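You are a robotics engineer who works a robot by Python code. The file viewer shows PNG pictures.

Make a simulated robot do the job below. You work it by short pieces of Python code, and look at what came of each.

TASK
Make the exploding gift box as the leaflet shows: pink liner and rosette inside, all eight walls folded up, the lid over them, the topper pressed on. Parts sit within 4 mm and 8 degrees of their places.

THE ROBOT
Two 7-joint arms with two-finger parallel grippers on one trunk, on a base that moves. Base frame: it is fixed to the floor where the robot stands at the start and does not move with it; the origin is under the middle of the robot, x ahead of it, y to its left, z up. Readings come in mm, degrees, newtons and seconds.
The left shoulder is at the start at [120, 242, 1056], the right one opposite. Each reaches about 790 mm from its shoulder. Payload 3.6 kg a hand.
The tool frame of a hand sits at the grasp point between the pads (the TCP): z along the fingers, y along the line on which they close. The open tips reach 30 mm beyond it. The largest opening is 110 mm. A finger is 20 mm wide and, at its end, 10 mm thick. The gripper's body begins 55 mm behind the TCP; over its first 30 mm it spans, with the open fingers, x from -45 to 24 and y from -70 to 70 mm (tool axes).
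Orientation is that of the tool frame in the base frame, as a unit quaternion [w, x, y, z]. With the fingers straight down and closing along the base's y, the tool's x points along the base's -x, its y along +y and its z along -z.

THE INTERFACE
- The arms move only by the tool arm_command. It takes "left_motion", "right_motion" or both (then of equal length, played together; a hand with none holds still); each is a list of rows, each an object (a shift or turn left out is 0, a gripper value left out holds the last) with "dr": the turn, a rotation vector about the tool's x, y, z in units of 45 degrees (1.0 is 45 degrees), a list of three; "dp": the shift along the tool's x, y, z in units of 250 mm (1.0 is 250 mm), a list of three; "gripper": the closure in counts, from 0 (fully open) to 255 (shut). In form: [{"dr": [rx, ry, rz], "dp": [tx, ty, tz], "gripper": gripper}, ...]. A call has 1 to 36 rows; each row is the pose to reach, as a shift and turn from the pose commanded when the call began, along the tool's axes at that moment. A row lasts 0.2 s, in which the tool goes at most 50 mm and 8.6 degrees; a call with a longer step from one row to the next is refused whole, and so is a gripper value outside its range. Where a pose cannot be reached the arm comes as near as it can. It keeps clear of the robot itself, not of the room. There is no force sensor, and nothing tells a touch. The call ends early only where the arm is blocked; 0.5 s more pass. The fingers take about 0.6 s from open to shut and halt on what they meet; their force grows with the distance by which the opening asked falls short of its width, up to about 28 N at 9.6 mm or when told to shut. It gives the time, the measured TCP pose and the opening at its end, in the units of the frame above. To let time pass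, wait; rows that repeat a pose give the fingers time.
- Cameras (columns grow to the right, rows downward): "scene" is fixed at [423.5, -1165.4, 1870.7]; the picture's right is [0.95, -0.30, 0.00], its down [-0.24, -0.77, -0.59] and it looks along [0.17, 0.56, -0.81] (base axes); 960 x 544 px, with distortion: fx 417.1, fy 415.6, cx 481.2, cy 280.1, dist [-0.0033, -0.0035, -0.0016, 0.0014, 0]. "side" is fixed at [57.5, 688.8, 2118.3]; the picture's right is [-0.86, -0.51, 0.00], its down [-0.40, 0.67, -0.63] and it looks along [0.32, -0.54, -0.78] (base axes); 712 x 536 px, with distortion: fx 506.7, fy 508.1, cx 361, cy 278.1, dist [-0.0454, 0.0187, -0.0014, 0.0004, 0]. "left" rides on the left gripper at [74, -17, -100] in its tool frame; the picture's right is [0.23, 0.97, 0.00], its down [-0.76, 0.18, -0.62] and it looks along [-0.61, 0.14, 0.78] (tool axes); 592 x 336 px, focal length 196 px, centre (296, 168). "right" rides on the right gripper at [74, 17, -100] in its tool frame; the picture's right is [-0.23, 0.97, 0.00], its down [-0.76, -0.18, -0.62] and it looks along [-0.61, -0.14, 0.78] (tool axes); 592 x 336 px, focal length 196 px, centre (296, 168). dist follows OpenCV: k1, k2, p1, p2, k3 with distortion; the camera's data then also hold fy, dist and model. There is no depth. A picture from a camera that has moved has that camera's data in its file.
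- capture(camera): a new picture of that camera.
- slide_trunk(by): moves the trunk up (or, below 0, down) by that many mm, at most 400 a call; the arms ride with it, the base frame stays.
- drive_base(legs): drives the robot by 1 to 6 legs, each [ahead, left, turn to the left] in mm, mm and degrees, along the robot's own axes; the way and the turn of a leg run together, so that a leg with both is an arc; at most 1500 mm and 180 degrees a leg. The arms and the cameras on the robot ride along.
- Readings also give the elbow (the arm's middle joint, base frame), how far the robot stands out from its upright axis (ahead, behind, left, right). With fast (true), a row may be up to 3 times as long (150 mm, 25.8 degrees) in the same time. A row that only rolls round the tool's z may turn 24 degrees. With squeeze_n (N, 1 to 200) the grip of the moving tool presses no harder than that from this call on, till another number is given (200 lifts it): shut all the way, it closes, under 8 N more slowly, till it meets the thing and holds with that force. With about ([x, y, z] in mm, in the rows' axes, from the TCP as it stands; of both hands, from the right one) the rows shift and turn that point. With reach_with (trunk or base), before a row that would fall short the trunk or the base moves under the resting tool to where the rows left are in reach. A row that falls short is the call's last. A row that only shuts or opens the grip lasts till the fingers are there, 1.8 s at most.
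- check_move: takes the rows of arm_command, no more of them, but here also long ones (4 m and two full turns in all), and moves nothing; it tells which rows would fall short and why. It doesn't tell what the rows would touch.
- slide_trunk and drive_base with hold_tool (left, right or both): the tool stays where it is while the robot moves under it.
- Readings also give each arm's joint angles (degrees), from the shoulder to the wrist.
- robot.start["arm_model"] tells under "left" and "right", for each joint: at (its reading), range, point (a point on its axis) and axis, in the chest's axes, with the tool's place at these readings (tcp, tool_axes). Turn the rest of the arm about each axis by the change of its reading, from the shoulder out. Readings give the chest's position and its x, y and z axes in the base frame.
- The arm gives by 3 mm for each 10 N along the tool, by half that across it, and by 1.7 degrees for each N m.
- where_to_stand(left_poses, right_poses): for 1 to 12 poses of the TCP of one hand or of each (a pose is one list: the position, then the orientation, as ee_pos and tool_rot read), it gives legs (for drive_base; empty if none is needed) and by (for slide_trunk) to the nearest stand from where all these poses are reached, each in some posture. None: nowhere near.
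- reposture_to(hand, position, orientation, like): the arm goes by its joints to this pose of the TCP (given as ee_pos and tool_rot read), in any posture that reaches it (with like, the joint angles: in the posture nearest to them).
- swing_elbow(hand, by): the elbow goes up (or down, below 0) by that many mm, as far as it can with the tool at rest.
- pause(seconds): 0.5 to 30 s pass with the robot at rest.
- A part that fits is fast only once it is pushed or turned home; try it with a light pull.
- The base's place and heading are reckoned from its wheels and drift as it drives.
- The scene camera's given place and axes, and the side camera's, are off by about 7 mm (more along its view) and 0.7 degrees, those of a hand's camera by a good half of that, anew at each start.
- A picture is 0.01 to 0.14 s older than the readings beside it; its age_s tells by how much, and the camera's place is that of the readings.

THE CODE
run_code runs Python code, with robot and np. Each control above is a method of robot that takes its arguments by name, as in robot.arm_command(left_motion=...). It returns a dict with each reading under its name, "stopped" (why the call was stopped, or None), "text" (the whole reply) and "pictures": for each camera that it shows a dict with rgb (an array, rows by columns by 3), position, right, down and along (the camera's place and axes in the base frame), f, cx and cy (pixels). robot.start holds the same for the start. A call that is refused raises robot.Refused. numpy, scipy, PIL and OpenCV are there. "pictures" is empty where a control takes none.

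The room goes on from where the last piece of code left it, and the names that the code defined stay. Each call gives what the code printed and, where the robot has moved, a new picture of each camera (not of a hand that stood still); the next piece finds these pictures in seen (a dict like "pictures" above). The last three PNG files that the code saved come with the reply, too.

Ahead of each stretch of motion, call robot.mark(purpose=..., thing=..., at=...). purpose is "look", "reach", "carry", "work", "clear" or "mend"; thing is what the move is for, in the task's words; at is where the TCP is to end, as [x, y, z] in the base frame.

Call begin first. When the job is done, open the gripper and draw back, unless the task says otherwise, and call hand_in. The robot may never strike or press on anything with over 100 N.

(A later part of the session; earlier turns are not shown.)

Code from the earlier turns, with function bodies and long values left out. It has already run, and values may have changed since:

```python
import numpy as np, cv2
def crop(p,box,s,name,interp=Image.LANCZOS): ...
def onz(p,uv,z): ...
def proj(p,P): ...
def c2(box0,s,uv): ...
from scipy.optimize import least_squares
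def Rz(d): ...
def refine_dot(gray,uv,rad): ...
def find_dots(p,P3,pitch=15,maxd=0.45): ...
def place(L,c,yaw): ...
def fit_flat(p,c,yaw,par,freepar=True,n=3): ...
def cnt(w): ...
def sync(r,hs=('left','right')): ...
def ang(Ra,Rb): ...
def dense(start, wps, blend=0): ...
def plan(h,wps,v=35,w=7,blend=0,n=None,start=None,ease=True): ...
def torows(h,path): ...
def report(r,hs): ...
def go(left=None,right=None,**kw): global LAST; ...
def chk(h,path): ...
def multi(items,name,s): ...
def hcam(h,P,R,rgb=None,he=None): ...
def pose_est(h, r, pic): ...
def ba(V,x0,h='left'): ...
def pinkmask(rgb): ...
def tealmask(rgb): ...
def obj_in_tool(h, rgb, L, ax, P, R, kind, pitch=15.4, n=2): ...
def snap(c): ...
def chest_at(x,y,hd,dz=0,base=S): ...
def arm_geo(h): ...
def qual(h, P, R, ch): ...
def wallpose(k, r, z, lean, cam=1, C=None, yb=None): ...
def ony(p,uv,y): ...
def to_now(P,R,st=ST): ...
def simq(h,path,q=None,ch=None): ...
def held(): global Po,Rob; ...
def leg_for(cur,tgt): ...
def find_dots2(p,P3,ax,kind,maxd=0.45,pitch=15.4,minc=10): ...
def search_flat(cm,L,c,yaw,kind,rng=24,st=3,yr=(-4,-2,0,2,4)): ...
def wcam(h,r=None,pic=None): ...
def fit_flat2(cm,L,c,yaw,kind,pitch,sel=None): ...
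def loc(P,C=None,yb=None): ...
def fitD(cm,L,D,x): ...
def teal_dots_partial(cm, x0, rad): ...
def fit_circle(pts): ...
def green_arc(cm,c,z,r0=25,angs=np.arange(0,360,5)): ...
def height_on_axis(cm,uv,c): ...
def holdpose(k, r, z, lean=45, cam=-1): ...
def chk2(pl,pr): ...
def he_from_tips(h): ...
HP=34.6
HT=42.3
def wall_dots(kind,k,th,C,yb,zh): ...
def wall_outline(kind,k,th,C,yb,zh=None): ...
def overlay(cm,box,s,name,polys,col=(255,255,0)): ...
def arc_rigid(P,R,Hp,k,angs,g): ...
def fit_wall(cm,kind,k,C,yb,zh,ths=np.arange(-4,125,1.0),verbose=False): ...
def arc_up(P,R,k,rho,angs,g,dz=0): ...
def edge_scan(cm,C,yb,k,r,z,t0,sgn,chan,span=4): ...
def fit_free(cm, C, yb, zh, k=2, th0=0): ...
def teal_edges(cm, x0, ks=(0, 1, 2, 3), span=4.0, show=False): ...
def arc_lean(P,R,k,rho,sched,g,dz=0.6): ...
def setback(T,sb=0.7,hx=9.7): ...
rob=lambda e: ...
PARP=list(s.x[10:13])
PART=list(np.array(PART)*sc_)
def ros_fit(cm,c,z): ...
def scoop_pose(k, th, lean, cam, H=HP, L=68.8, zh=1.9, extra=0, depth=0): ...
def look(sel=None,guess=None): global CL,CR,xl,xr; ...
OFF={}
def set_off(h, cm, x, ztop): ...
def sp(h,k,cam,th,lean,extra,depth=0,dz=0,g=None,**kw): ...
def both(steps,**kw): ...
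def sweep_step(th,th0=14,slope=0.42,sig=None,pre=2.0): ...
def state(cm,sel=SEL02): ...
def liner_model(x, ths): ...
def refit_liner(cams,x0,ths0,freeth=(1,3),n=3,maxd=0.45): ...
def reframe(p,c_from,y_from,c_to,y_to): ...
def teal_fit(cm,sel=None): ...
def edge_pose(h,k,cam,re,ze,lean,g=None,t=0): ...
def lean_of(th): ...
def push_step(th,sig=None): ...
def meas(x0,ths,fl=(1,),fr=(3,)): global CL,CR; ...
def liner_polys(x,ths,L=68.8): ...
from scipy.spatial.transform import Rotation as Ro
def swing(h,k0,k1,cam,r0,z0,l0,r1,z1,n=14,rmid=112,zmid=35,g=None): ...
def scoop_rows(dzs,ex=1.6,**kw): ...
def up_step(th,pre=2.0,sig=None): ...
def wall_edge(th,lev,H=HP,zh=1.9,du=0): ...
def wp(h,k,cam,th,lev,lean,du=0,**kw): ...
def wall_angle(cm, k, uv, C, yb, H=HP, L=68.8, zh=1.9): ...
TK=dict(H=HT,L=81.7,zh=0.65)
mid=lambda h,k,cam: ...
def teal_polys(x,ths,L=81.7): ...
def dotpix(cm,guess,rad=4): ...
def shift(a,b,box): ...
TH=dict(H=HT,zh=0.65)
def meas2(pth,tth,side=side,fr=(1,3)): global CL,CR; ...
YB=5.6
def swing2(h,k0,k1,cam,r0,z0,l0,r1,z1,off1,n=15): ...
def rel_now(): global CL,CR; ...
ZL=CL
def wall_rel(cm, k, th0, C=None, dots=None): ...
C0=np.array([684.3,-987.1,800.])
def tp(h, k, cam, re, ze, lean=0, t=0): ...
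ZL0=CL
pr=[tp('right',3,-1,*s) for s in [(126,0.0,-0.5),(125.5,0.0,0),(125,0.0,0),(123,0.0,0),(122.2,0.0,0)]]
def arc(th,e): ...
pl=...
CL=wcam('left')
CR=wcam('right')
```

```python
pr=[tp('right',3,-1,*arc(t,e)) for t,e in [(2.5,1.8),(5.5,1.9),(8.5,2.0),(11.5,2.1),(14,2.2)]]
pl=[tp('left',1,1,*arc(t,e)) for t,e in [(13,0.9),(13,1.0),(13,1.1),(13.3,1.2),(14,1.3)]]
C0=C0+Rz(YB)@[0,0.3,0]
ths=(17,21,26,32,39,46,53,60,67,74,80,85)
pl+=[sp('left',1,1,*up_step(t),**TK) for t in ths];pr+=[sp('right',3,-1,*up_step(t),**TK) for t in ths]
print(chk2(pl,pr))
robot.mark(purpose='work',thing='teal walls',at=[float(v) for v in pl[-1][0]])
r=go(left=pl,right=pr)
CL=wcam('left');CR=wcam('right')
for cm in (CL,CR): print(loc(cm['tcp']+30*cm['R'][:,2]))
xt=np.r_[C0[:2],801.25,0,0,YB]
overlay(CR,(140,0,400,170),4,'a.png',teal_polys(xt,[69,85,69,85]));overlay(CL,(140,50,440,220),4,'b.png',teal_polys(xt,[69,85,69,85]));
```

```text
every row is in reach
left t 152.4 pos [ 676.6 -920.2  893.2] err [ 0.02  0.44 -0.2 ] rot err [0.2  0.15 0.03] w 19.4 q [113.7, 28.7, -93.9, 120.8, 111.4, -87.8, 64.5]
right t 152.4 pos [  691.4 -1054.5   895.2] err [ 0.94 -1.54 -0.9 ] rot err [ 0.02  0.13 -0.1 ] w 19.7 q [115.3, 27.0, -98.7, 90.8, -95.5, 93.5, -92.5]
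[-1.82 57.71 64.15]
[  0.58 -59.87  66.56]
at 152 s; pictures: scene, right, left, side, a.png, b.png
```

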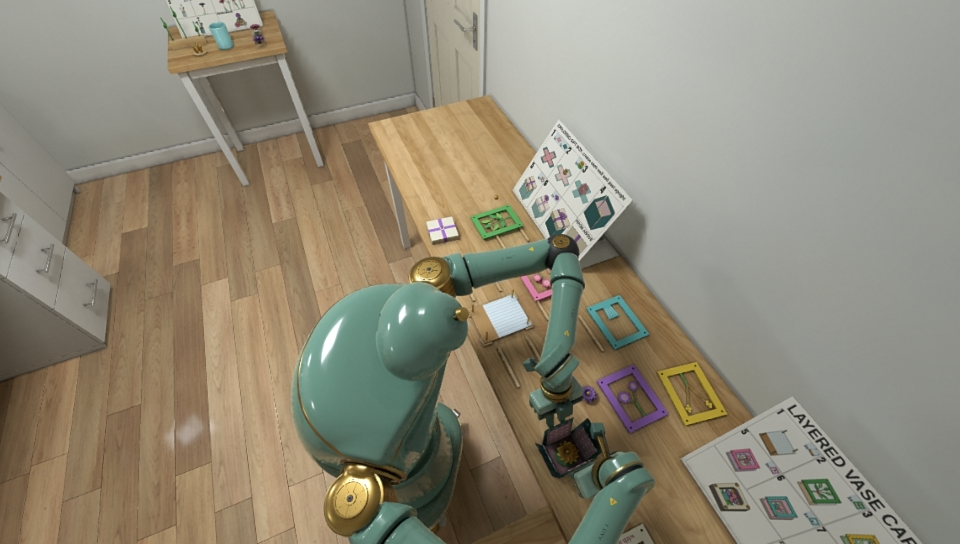

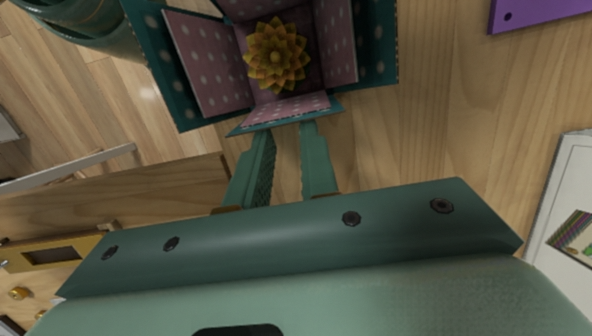

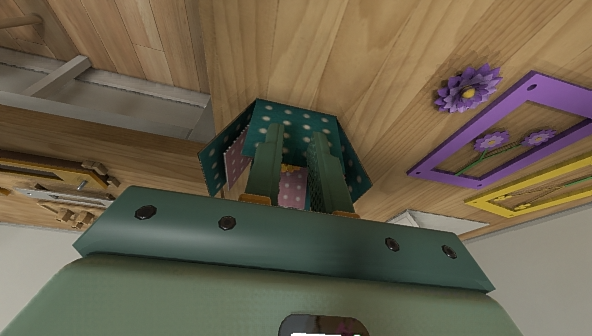

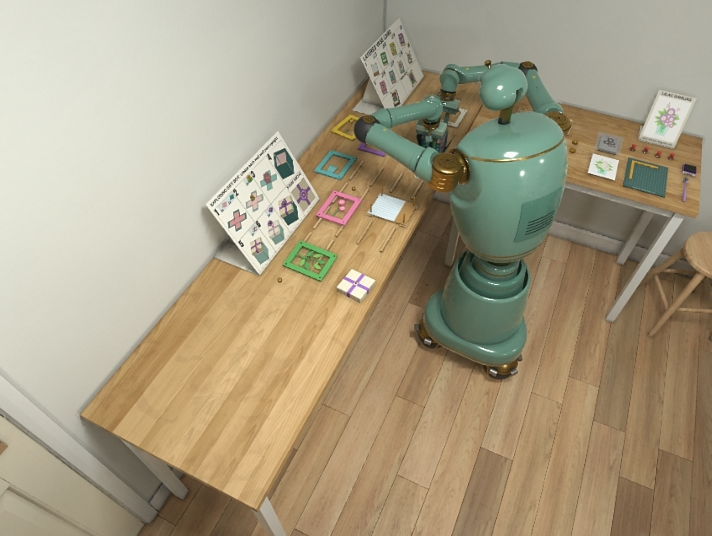

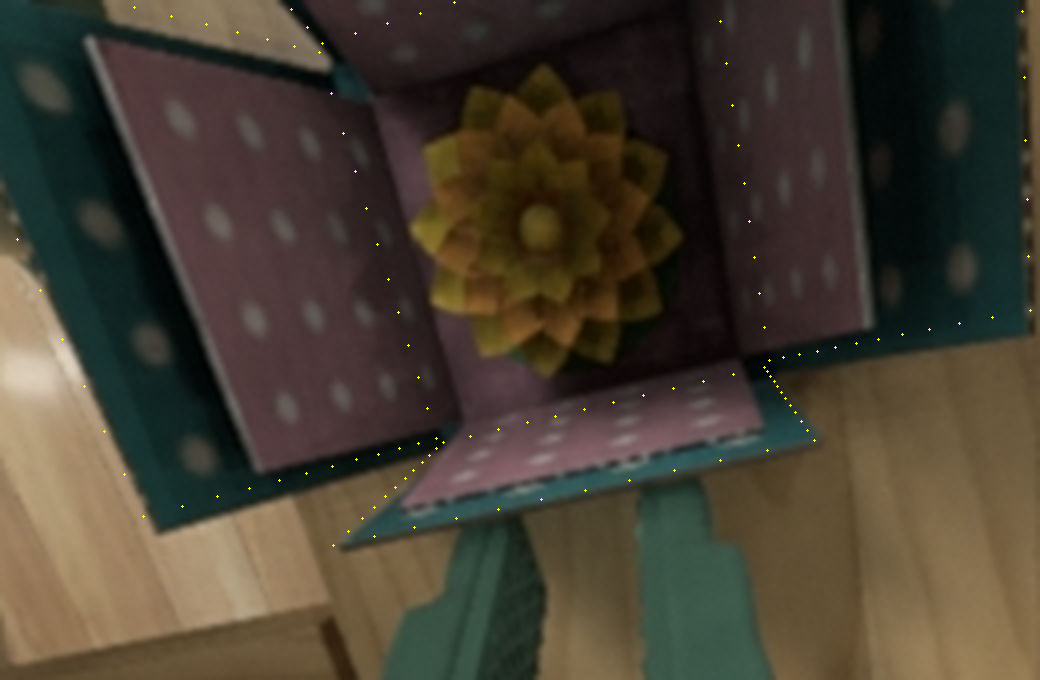

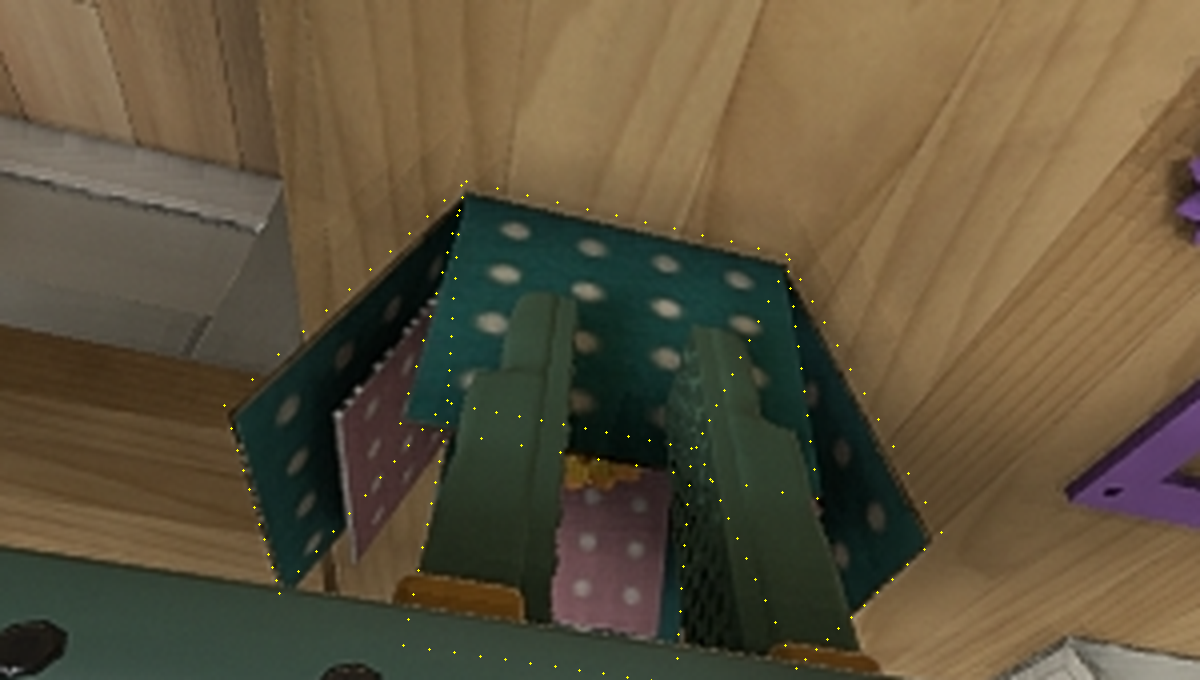

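```python
def box_model(kind,x,ths,campos):
    par,H=(PARP,HP) if kind=='pink' else (PART,HT);Rm=Ro.from_rotvec(np.radians([x[3],x[4],0])).as_matrix()@Rz(x[5]);Ps=[];As=[]
    for k in range(4):
        t=np.radians(ths[k]);d=np.array([np.cos(t),0,np.sin(t)]);n=np.array([-np.sin(t),0,np.cos(t)]);W=Rm@Rz(90*k)
        h0=x[:3]+W@[H,0,-0.62];sg=np.sign((campos-h0)@(W@n))
        for i in range(4):
            for j in range(4): Ps.append(h0+W@(np.array([0,(j-1.5)*par[2],0])+d*(par[0]+par[1]*i-H)+n*0.62*sg));As.append([W@d,W@[0,1,0]])
    return np.array(Ps),np.array(As)
def fit_box(cm,kind,x0,ths0,n=3,maxd=0.4,tilt=0.3,walls=(0,1,2,3),pw=0.01,verbose=True):
    x=np.array(x0,float);ths=np.array(ths0,float);x00=x.copy()
    for _ in range(n):
        P,A=box_model(kind,x,ths,cm['position']);D=find_dots2(cm,P,A,kind,pitch=15.4 if kind=='pink' else 18.6,maxd=maxd);D={i:v for i,v in D.items() if i//16 in walls};idx=list(D);U=np.array([D[i] for i in idx])
        f=lambda y:np.r_[(proj(cm,box_model(kind,y[:6],y[6:],cm['position'])[0][idx])-U).ravel(),tilt*y[3:5],pw*(y[6:]-np.array(ths0)),0.05*(y[2]-x00[2])]
        s=least_squares(f,np.r_[x,ths],loss='cauchy',f_scale=.25);x=s.x[:6];ths=s.x[6:]
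    if verbose: print(kind,x.round(2),ths.round(1),'n',[sum(i//16==k for i in idx) for k in range(4)],'res',round(float(np.median(abs(s.fun[:2*len(idx)]))),2))
    return x,ths
xt0=[684.4,-989.3,801.25,0,0,5.6];xp0=[684.6,-988.2,802.5,0,0,5.5]
xt,tt=fit_box(CR,'teal',xt0,[70,83,69.5,86]);xp,tp_=fit_box(CR,'pink',xp0,[77,79,72,80])
print('liner rel',loc(xp[:3],xt[:3],xt[5]))
for z in (26,29): print('rosette',loc(onz(CR,c2((140,0),4,(541,227)),xp[2]+z),xp[:3],xp[5]))
xtl,ttl=fit_box(CL,'teal',xt0,[70,83,69.5,86]);xpl,tpl=fit_box(CL,'pink',xp0,[77,79,72,80])
overlay(CR,(100,0,420,170),3,'a.png',teal_polys(xt,tt)+liner_polys(xp,tp_));overlay(CL,(170,70,400,220),5,'b.png',teal_polys(xtl,ttl));
```

```text
teal [ 686.11 -989.99  801.25   -0.     -0.      5.42] [70.  83.  69.5 86. ] n [1, 0, 0, 0] res 0.0
pink [ 685.88 -990.81  801.75   -0.08    0.12    5.75] [77.1 76.4 71.6 82.2] n [9, 1, 16, 11] res 0.09
liner rel [-0.3  -0.79  0.5 ]
rosette [-1.81 -1.46 26.  ]
rosette [-1.44 -1.89 29.  ]
teal [ 685.16 -990.51  801.12    0.05   -0.08    5.57] [70.  82.4 68.9 86. ] n [0, 6, 1, 0] res 0.02
pink [ 685.72 -991.77  801.37   -0.05   -0.06    5.65] [77.  79.  71.6 82.5] n [0, 0, 5, 5] res 0.02
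at 152 s; pictures: a.png, b.png
```

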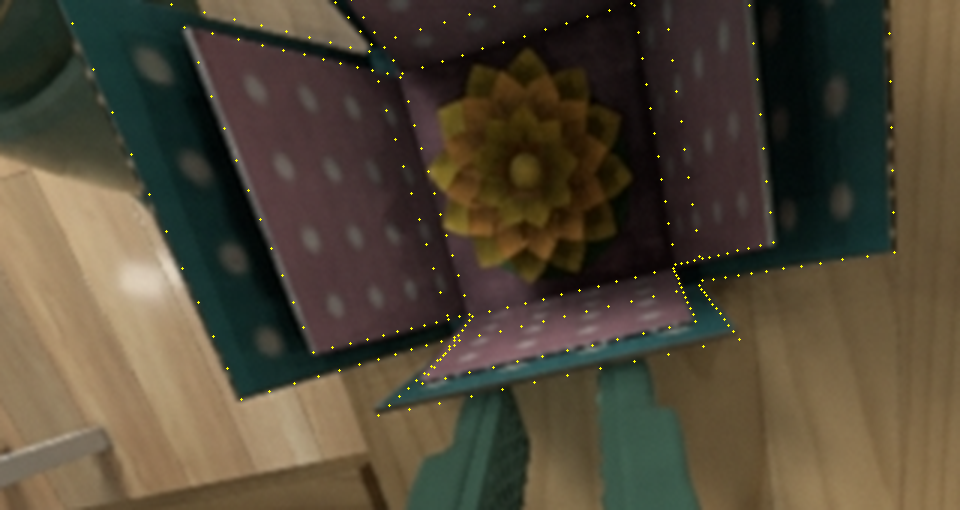

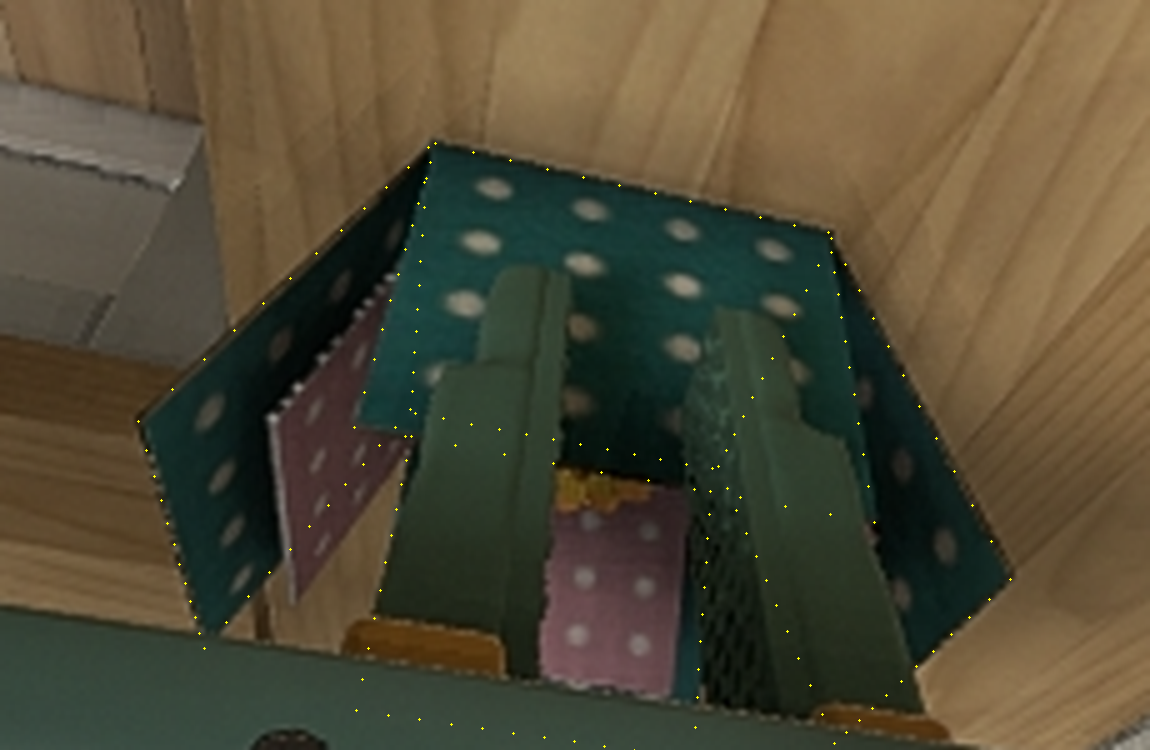

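```python
C0=np.array([685.2,-990.2,800.]);YB=5.55
OFF['left']=np.array([-0.5,0,-1.0]);OFF['right']=np.array([-0.5,0.5,0.5])
S=[(88,67,20),(93,66,24),(98,65,28),(102.5,64,31),(106,63,34),(108.5,62.5,35.5),(110,62,36)]
pl=[wp('left',1,1,*s,**TH) for s in S];pr=[wp('right',3,-1,*s,**TH) for s in S]
print(chk2(pl,pr))
robot.mark(purpose='work',thing='teal walls',at=[float(v) for v in pl[-1][0]])
r=go(left=pl,right=pr)
CL=wcam('left');CR=wcam('right')
for cm in (CL,CR): print(loc(cm['tcp']+30*cm['R'][:,2]))
xt0=np.r_[C0[:2],801.25,0,0,YB];xp0=np.r_[C0[:2],802.5,0,0,YB]
xp,tp_=fit_box(CR,'pink',xp0,[75,104.5,72,104.5],walls=(0,2))
xtl,ttl=fit_box(CL,'teal',xt0,[70,109.5,69,109.5])
xt,tt=fit_box(CR,'teal',xt0,[70,109.5,69,109.5])
overlay(CR,(100,0,420,170),3,'a.png',teal_polys(xt,tt)+liner_polys(xp,tp_));overlay(CL,(170,40,400,220),5,'b.png',teal_polys(xtl,ttl));
```

```text
every row is in reach
left t 154.3 pos [ 680.7 -943.6  876.9] err [ 0.56 -0.32  0.21] rot err [-0.12 -0.18  0.22] w 19.4 q [100.8, 35.2, -89.6, 128.1, 81.3, -74.2, 64.6]
right t 154.3 pos [  690.1 -1035.7   877.6] err [ 0.84  0.92 -0.59] rot err [ 0.06 -0.21  0.09] w 19.7 q [104.3, 30.0, -91.6, 86.1, -83.6, 90.0, -101.1]
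[-0.18 29.54 52.82]
[ -0.28 -28.62  53.38]
pink [ 685.25 -990.34  802.25   -0.14   -1.23    5.51] [ 70.9 104.5  71.3 104.5] n [7, 0, 5, 0] res 0.07
teal [ 686.01 -990.47  801.5     0.03   -0.28    5.94] [ 70.  110.3  69.  109.5] n [0, 8, 1, 0] res 0.07
teal [ 685.34 -989.8   802.47    0.36   -0.56    5.59] [ 69.9 109.5  69.  111.4] n [2, 0, 0, 6] res 0.05
at 154 s; pictures: scene, right, left, side, a.png, b.png
```

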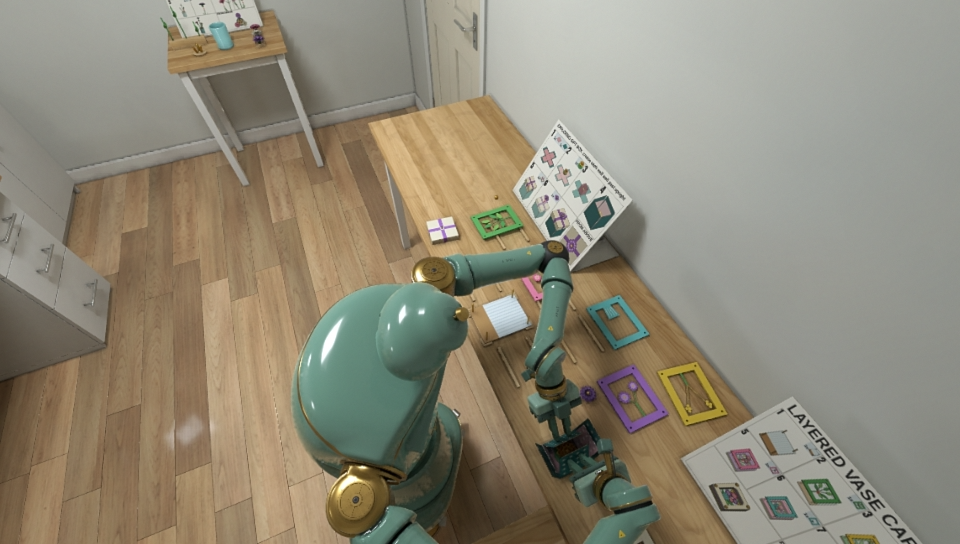

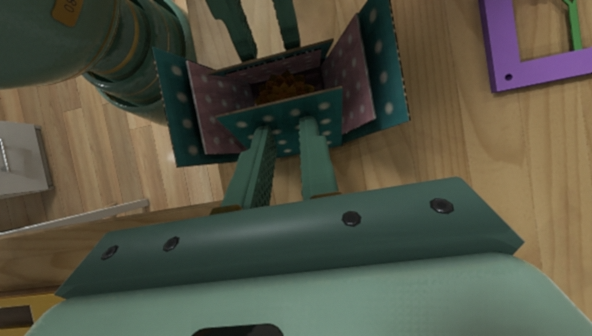

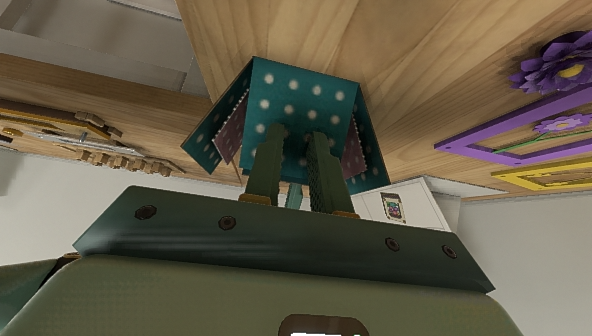

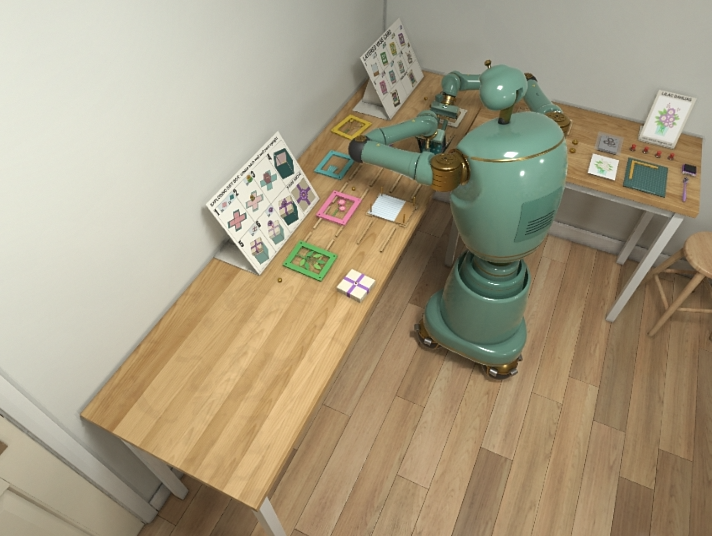

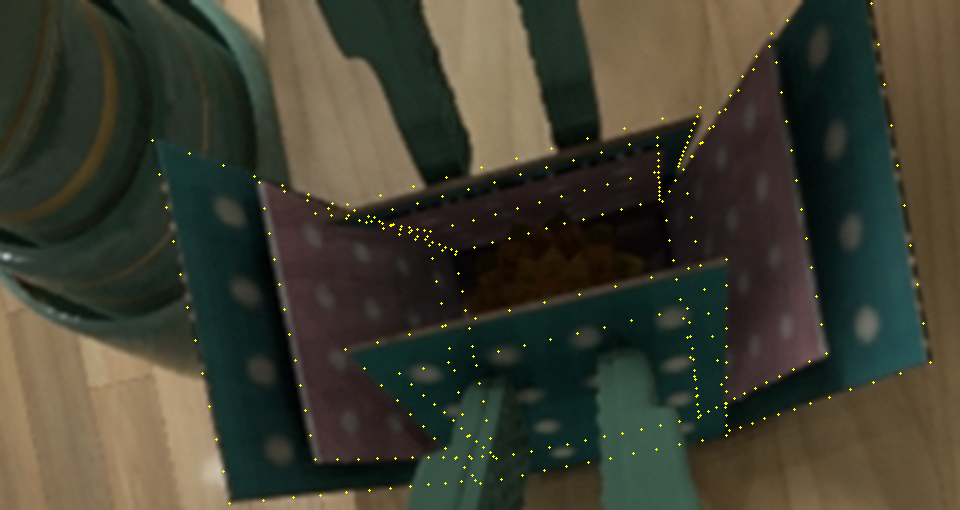

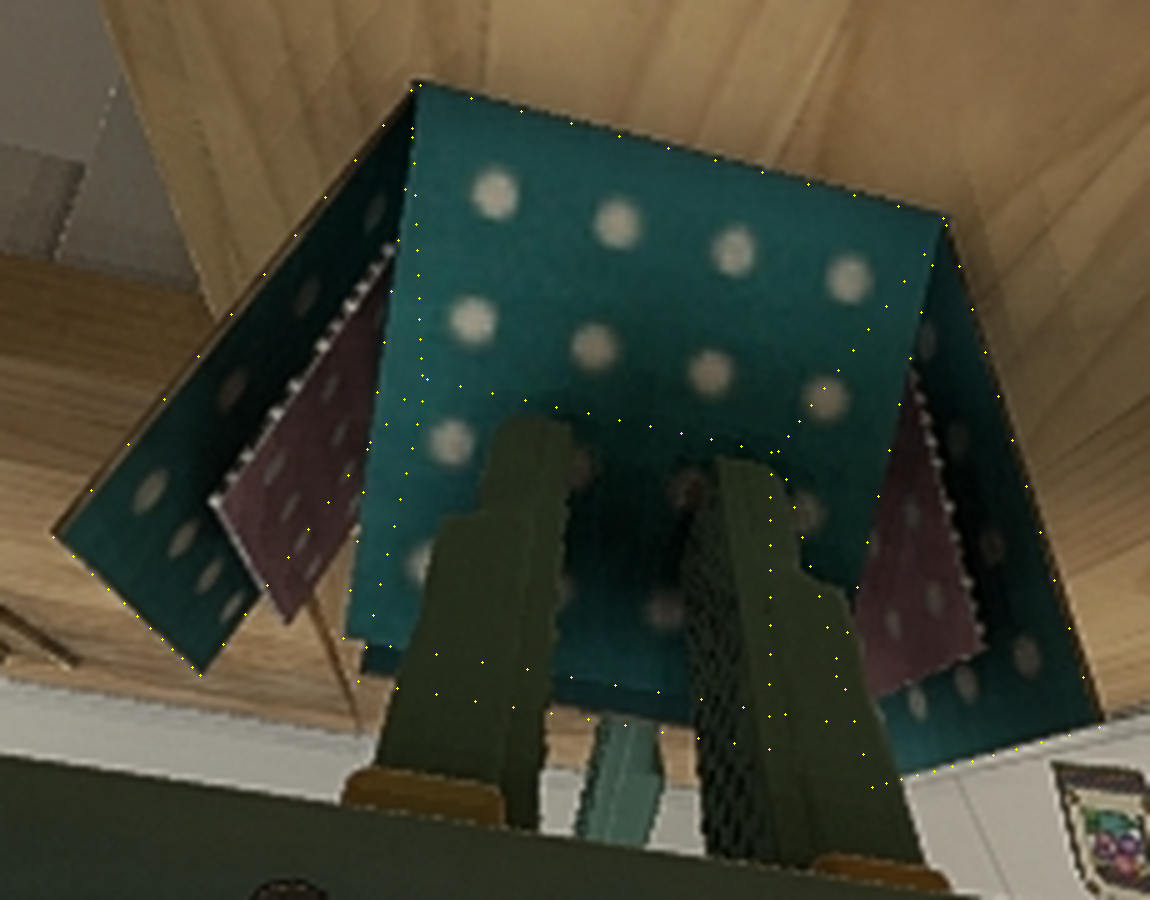

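```python
r=robot.pause(seconds=3.0)
S=[(105,62,34),(96,62,31),(86,62,28),(75,62,26),(65,62,25)]
pl=[wp('left',1,1,*s,**TH) for s in S];pr=[wp('right',3,-1,*s,**TH) for s in S]
r=go(left=pl,right=pr)
CL=wcam('left');CR=wcam('right')
for cm in (CL,CR): print(loc(cm['tcp']+30*cm['R'][:,2]))
xp,tp_=fit_box(CR,'pink',xp0,[77,72,72,72],walls=(0,2))
xtl,ttl=fit_box(CL,'teal',xt0,[70,72,69,72])
overlay(CR,(100,0,420,170),3,'a.png',teal_polys(xt0,[70,72,69,72])+liner_polys(xp,tp_));overlay(CL,(170,70,400,220),5,'b.png',teal_polys(xtl,ttl));
```

```text
left t 159.4 pos [ 675.7 -897.2  879.4] err [-0.25  2.91  0.72] rot err [ 0.16 -0.22  0.14] w 19.4 q [107.7, 37.5, -92.5, 130.9, 96.6, -81.8, 65.5]
right t 159.4 pos [  696.1 -1078.4   880.6] err [2.65 1.39 0.42] rot err [ 0.36 -0.07  0.08] w 19.7 q [110.0, 30.3, -96.4, 84.5, -90.1, 93.7, -102.9]
[-0.76 79.72 52.64]
[  1.24 -76.22  53.25]
pink [ 686.02 -990.28  801.77   -0.09   -0.07    5.86] [78.9 72.  70.9 72. ] n [3, 0, 10, 0] res 0.09
teal [ 685.32 -991.21  801.25   -0.     -0.      6.72] [70. 72. 69. 72.] n [0, 0, 1, 0] res 0.0
at 159 s; pictures: scene, right, left, side, a.png, b.png
```

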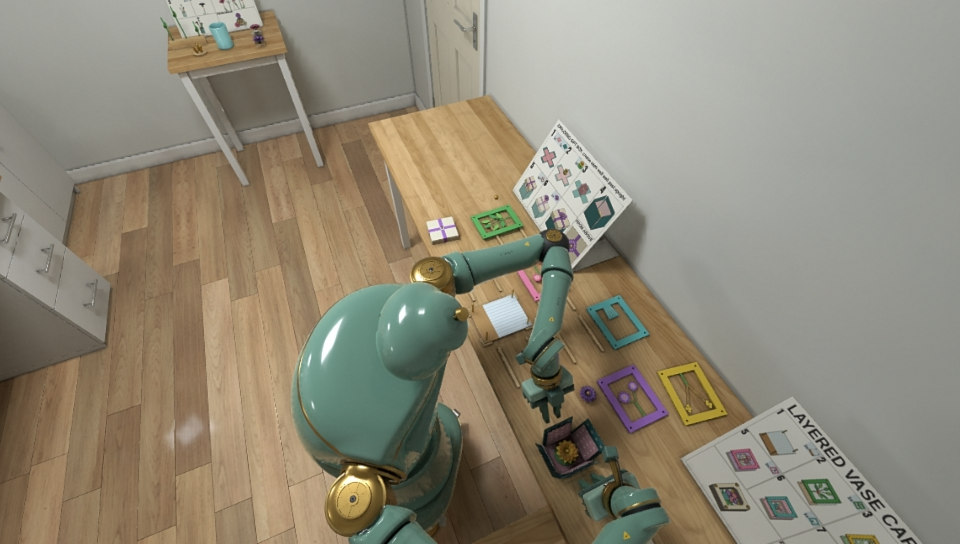

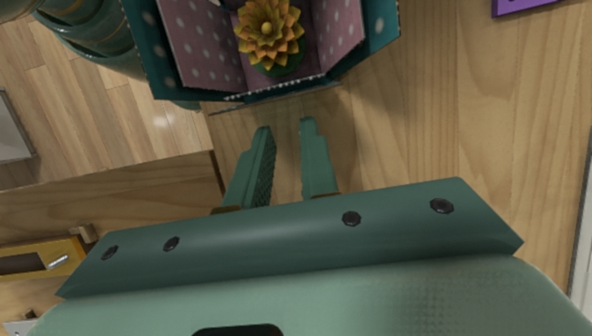

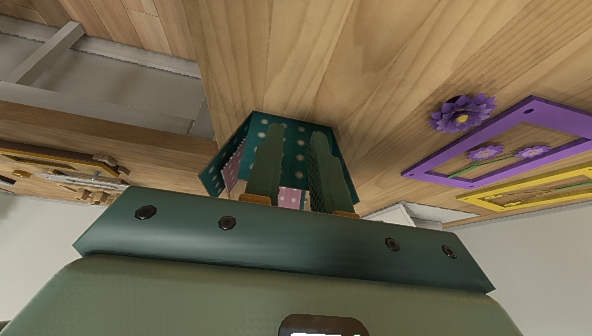

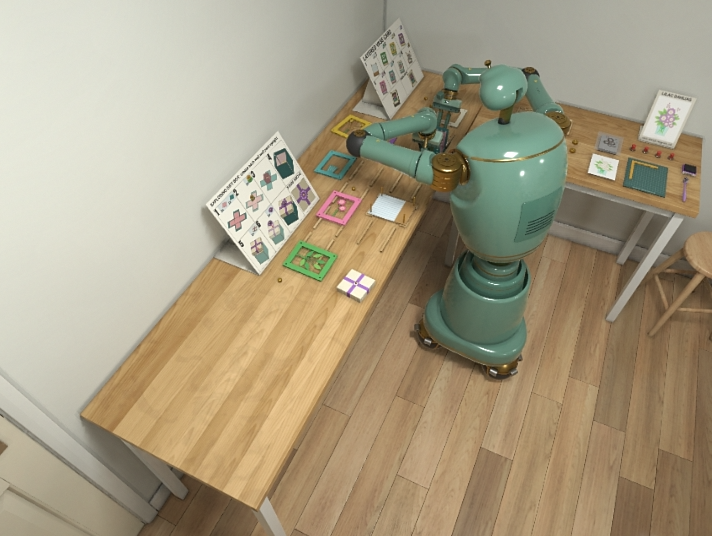

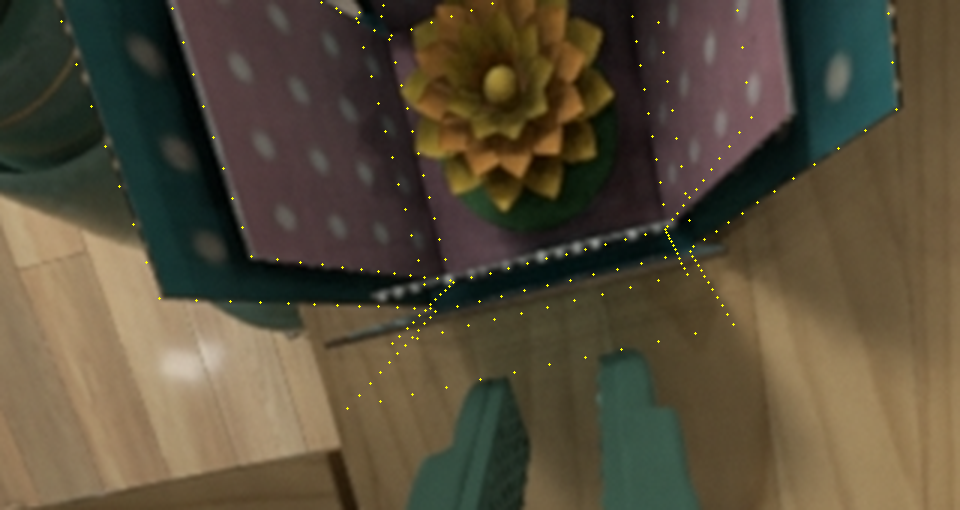

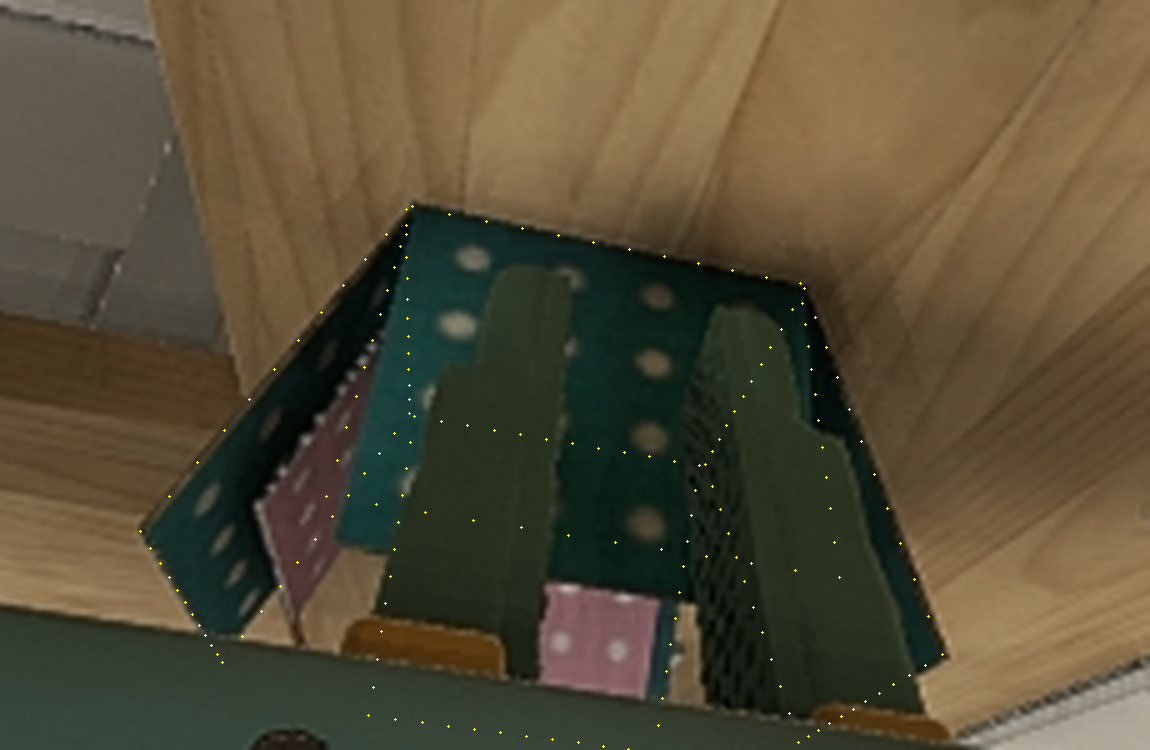

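```python
Cq=np.array([685.7,-990.0,799.5])
print('teal3',wall_angle(CR,3,c2((100,0),3,(327,347)),Cq,5.6,H=HT,L=81.7,zh=0.65),wall_angle(CR,3,c2((100,0),3,(722,252)),Cq,5.6,H=HT,L=81.7,zh=0.65))
print('pink3',wall_angle(CR,3,c2((100,0),3,(375,297)),np.r_[xp[:2],799.3],5.6),wall_angle(CR,3,c2((100,0),3,(660,231)),np.r_[xp[:2],799.3],5.6))
xtl,ttl=fit_box(CL,'teal',xt0,[70,81,69,81]);xpl,tpl=fit_box(CL,'pink',xp0,[77,79,72,79])
print('teal1',wall_angle(CL,1,c2((170,70),5,(338,545)),np.r_[xtl[:2],xtl[2]-1.25],5.6,H=HT,L=81.7,zh=0.65))
for z in (26,29): print('rosette',loc(onz(CR,c2((100,0),3,(500,82)),xp[2]+z),xp[:3],xp[5]))
sc_=snap('scene');crop(sc_,(525,405,615,490),11,'a.png');
```

```text
teal3 [(80.6, -38.5), (-95.1, -123.4)] [(80.9, 37.7), (-95.8, 62.3)]
pink3 [(80.1, -31.6), (-101.3, -87.9)] [(79.6, 28.2), (-100.3, 36.7)]
teal [ 685.32 -991.21  801.25   -0.     -0.      6.72] [70. 81. 69. 81.] n [0, 0, 1, 0] res 0.0
pink [ 685.82 -991.    802.46    0.13   -0.01    5.83] [77.  79.  70.8 78.9] n [0, 0, 4, 1] res 0.02
teal1 [(80.3, 38.2), (142.8, 49.1)]
rosette [-2.01  3.35 26.  ]
rosette [-1.61  2.02 29.  ]
at 159 s; pictures: a.png
```

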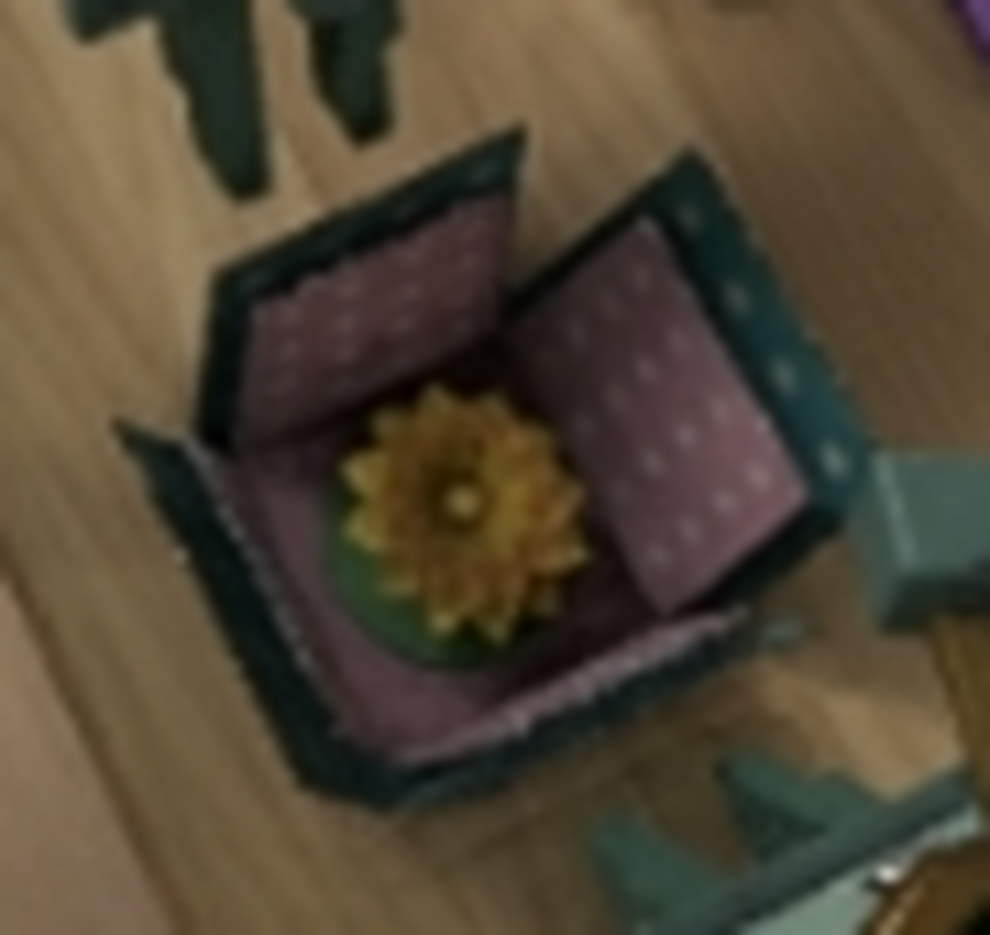

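```python
def disc_fit(cm,c,z,show=None):
    a=cv2.GaussianBlur(cm['rgb'].astype(np.float32),(0,0),0.6);g=(a[...,1]-a[...,0])/(a.sum(2)+10);pts=[]
    for t in np.radians(np.arange(0,360,4)):
        rs=np.arange(22.5,31,0.1);P=np.c_[c[0]+rs*np.cos(t),c[1]+rs*np.sin(t),np.full_like(rs,z)];uv=proj(cm,P).astype(np.float32)
        v=cv2.remap(g,uv[:,:1],uv[:,1:],cv2.INTER_LINEAR)[:,0];i=int(np.argmax(v))
        if v[i]>.08 and v[-6:].max()<-.02 and i<60: pts.append(P[i+np.argmax(v[i:]<(v[i]+v[-6:].mean())/2)])
    if len(pts)<6: return None
    pts=np.array(pts)[:,:2];s=least_squares(lambda x:np.linalg.norm(pts-x,axis=1)-26.5,np.array(c[:2],float),loss='cauchy',f_scale=.3);return s.x,len(pts),round(float(np.median(abs(s.fun))),2)
xp,tp_=fit_box(CR,'pink',xp0,[77,79,72,80],walls=(0,2))
for dz in (0.5,1.5):
    d=disc_fit(CR,xp[:2]+[-1.5,1],xp[2]+dz);print(dz,d,None if d is None else loc(np.r_[d[0],0],np.r_[xp[:2],0],xp[5]))
circ=np.array([[d[0][0]+26.5*np.cos(t),d[0][1]+26.5*np.sin(t),xp[2]+1.5] for t in np.radians(np.arange(0,360,45))])
overlay(CR,(150,0,400,120),5,'a.png',liner_polys(xp,tp_));
print('pink0',wall_angle(CR,0,c2((100,0),3,(795,113)),np.r_[xp[:2],xp[2]-2.5],xp[5]),'pink2',wall_angle(CR,2,c2((100,0),3,(252,258)),np.r_[xp[:2],xp[2]-2.5],xp[5]))
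```

```text
pink [ 686.02 -990.28  801.77   -0.09   -0.07    5.86] [78.9 79.  70.9 80. ] n [3, 0, 10, 0] res 0.09
0.5 (array([ 685.16, -990.41]), 37, 0.12) [-0.88 -0.05  0.  ]
1.5 (array([ 685.25, -990.63]), 36, 0.13) [-0.8  -0.27  0.  ]
pink0 [(71.7, -32.4), (-39.9, -0.0)] pink2 [(70.9, 32.3), (-8.4, 10.1)]
at 159 s; pictures: a.png
```

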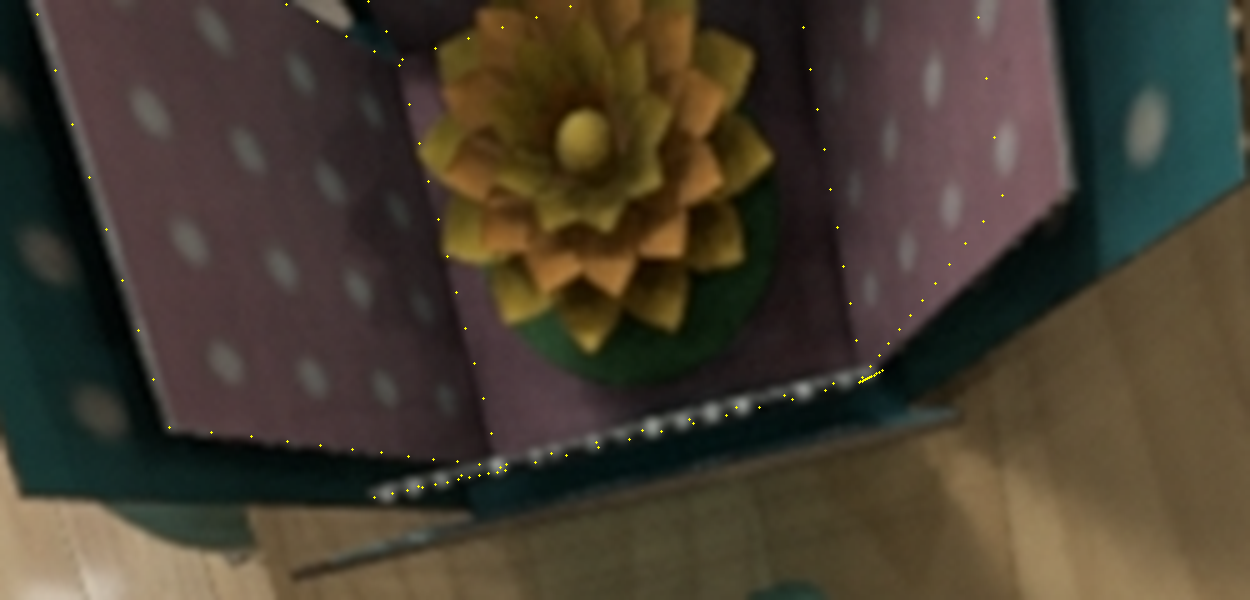

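```python
def seq(*parts):
    out=[]
    for rows,hold in parts:
        for t in rows: out.append((0.2,t))
        if hold: out.append((hold,None))
    return out
def simc(s,ref,mode,p,th0=0):
    th=th0
    for d,t in s:
        t=th if t is None else t;n=max(2,int(d/0.02))
        for a in np.linspace(th,t,n+1)[1:]:
            tgt=p[0]*a-p[1]
            if tgt>ref: ref+=(tgt-ref)*(1-np.exp(-d/n/p[2]))
        th=t
    return ref
up_p=([18,22,27,33,40,48,56,64,72,80,85],0.5)
P2=seq(up_p,([90,95,100,104,102,98,95.5],0.6),([100,105,105,98,88,76,69],0))
P0=seq(up_p,([90,95,100,104,108,113,117],0.6),([111,106,105,101,96,92,90],0.4),([80,77],0))
Pb=seq(([76,81],0.5),([86,91,96,100,103,104.6],0.3),([100,91,81,72],0))
T02=seq(([15,18,22,27,33,40,47,54,61,68,75,81,86],0.5),([91,96,101,105,108,109.5],0.3),([105,96,86,76,69],0))
P1=seq(([41,47,54,61,65,67],0.4),([70,73,76,79,81,83],0.5),([84,86,88,92,96,99],0.4),([100,100,95,89,83,80.5],0.6),([75,71],0.4))
P3=seq(([56,62,67,70,72,73],0.4),([79,85,89,93,97,99.5],0.5),([99.5,100,100,101,102,102.5],0.4),([104,104,100,95,91,89],0.6),([80,73],0.4))
T13=seq(([17,21,26,32,39,46,53,60,67,74,80,84],0.7),([88,93,98,102.5,106,108.5,110.6],4.0),([105,96,86,80],0))
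P13=seq(([70,75,79],0.7),([83,88,93,98,101,104,105.8],4.0),([100,91,81],0))
def preds(p,pt):
    r2=simc(P2,0,0,p,14);r0=simc(P0,0,0,p,14);r1=simc(P1,39,0,p,39);r3=simc(P3,55,0,p,55)
    return np.array([r2,r0,simc(Pb,r2,0,p,70),simc(Pb,r0,0,p,77),r1,r3,simc(P13,r1,0,p,65),simc(P13,r3,0,p,70),simc(T02,0,0,pt,12),simc(T13,0,0,pt,14)])
obs=np.array([69,76.5,72,77,64.1,70.8,79,80,69.7,80.6])
for name,mk,x0 in (('offset',lambda y:([1,y[0],y[1]],[1,y[2],y[1]]),[26,1,30]),('ratio',lambda y:([y[0],0,y[1]],[y[2],0,y[1]]),[.75,1,.73])):
    s=least_squares(lambda y:preds(*mk(y))-obs,x0);p,pt=mk(s.x);print(name,s.x.round(3),s.fun.round(1))
    for th,hold in ((111,3),(111,6),(115,3),(118,3),(118,5)):
        print('  ',th,hold,'teal',round(simc(seq(([100,th],hold)),70,0,pt,90),1),'pink(-5.5)',round(simc(seq(([95,th-5.5],hold)),72,0,p,85),1))
```

```text
offset [27.8   1.19 28.06] [-0.5  0.4  0.3 -0.1  1.4  2.  -1.3 -2.1 -1.3  1.3]
   111 3 teal 82.0 pink(-5.5) 77.3
   111 6 teal 82.9 pink(-5.5) 77.7
   115 3 teal 85.7 pink(-5.5) 81.0
   118 3 teal 88.5 pink(-5.5) 83.8
   118 5 teal 89.7 pink(-5.5) 84.5
ratio [0.74 1.39 0.74] [ 0.2 -1.5  0.8 -1.3  3.5  2.5 -1.3 -2.1 -0.8  0.7]
   111 3 teal 81.2 pink(-5.5) 77.2
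   111 6 teal 82.4 pink(-5.5) 77.8
   115 3 teal 83.9 pink(-5.5) 79.9
   118 3 teal 85.9 pink(-5.5) 81.8
   118 5 teal 87.3 pink(-5.5) 82.7
at 159 s; pictures: none, as the robot has not moved
```

```python
C0=np.array([685.6,-990.2,800.]);YB=5.6
pl=[wp('left',1,1,*s,**TH) for s in [(75,62,26),(88,62,29),(100,62,32),(109,62,35),(114.5,62,37),(117,62,38)]]
pr=[wp('right',3,-1,*s,**TH) for s in [(75,62,26),(88,61,28),(98,59,31),(102,58,33),(102.5,57,34),(102.5,56.5,34)]]
print(chk2(pl,pr))
robot.mark(purpose='work',thing='teal walls',at=[float(v) for v in pl[-1][0]])
r=go(left=pl,right=pr)
CL=wcam('left');CR=wcam('right')
for cm in (CL,CR): print(loc(cm['tcp']+30*cm['R'][:,2]))
xt0=np.r_[C0[:2],801.25,0,0,YB];xp0=np.r_[C0[:2],802.5,0,0,YB]
xp,tp_=fit_box(CR,'pink',xp0,[69,112,69,98],walls=(0,2))
xtl,ttl=fit_box(CL,'teal',xt0,[70,117,69,102.5])
xt,tt=fit_box(CR,'teal',xt0,[70,117,69,102.5])
overlay(CR,(130,0,430,180),4,'a.png',teal_polys(xt,tt)+liner_polys(xp,tp_));overlay(CL,(170,40,400,220),5,'b.png',teal_polys(xtl,ttl));
```

```text
every row is in reach
left t 161.4 pos [ 680.5 -948.5  871.9] err [-0.62  1.09 -0.93] rot err [ 0.01 -0.15 -0.06] w 19.4 q [98.7, 35.2, -89.3, 127.7, 77.6, -72.7, 64.1]
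right t 161.4 pos [  690.1 -1044.7   875.9] err [-0.41  0.21  0.01] rot err [-0.27  0.13  0.04] w 19.7 q [105.3, 29.9, -92.5, 85.8, -85.3, 91.0, -101.3]
[ 0.06 22.96 48.46]
[ -0.07 -38.25  51.25]
pink [ 686.54 -993.75  801.41    0.03    0.2     5.64] [ 71.3 112.   69.6  98. ] n [6, 0, 5, 0] res 0.06
teal [ 685.88 -993.73  801.57    0.22   -0.22    5.56] [ 70.  114.1  69.  102.5] n [0, 9, 1, 1] res 0.08
teal [ 687.11 -993.59  802.11    0.42   -0.94    5.51] [ 70.2 117.   69.  106.9] n [2, 0, 0, 5] res 0.04
at 161 s; pictures: scene, right, left, side, a.png, b.png
```

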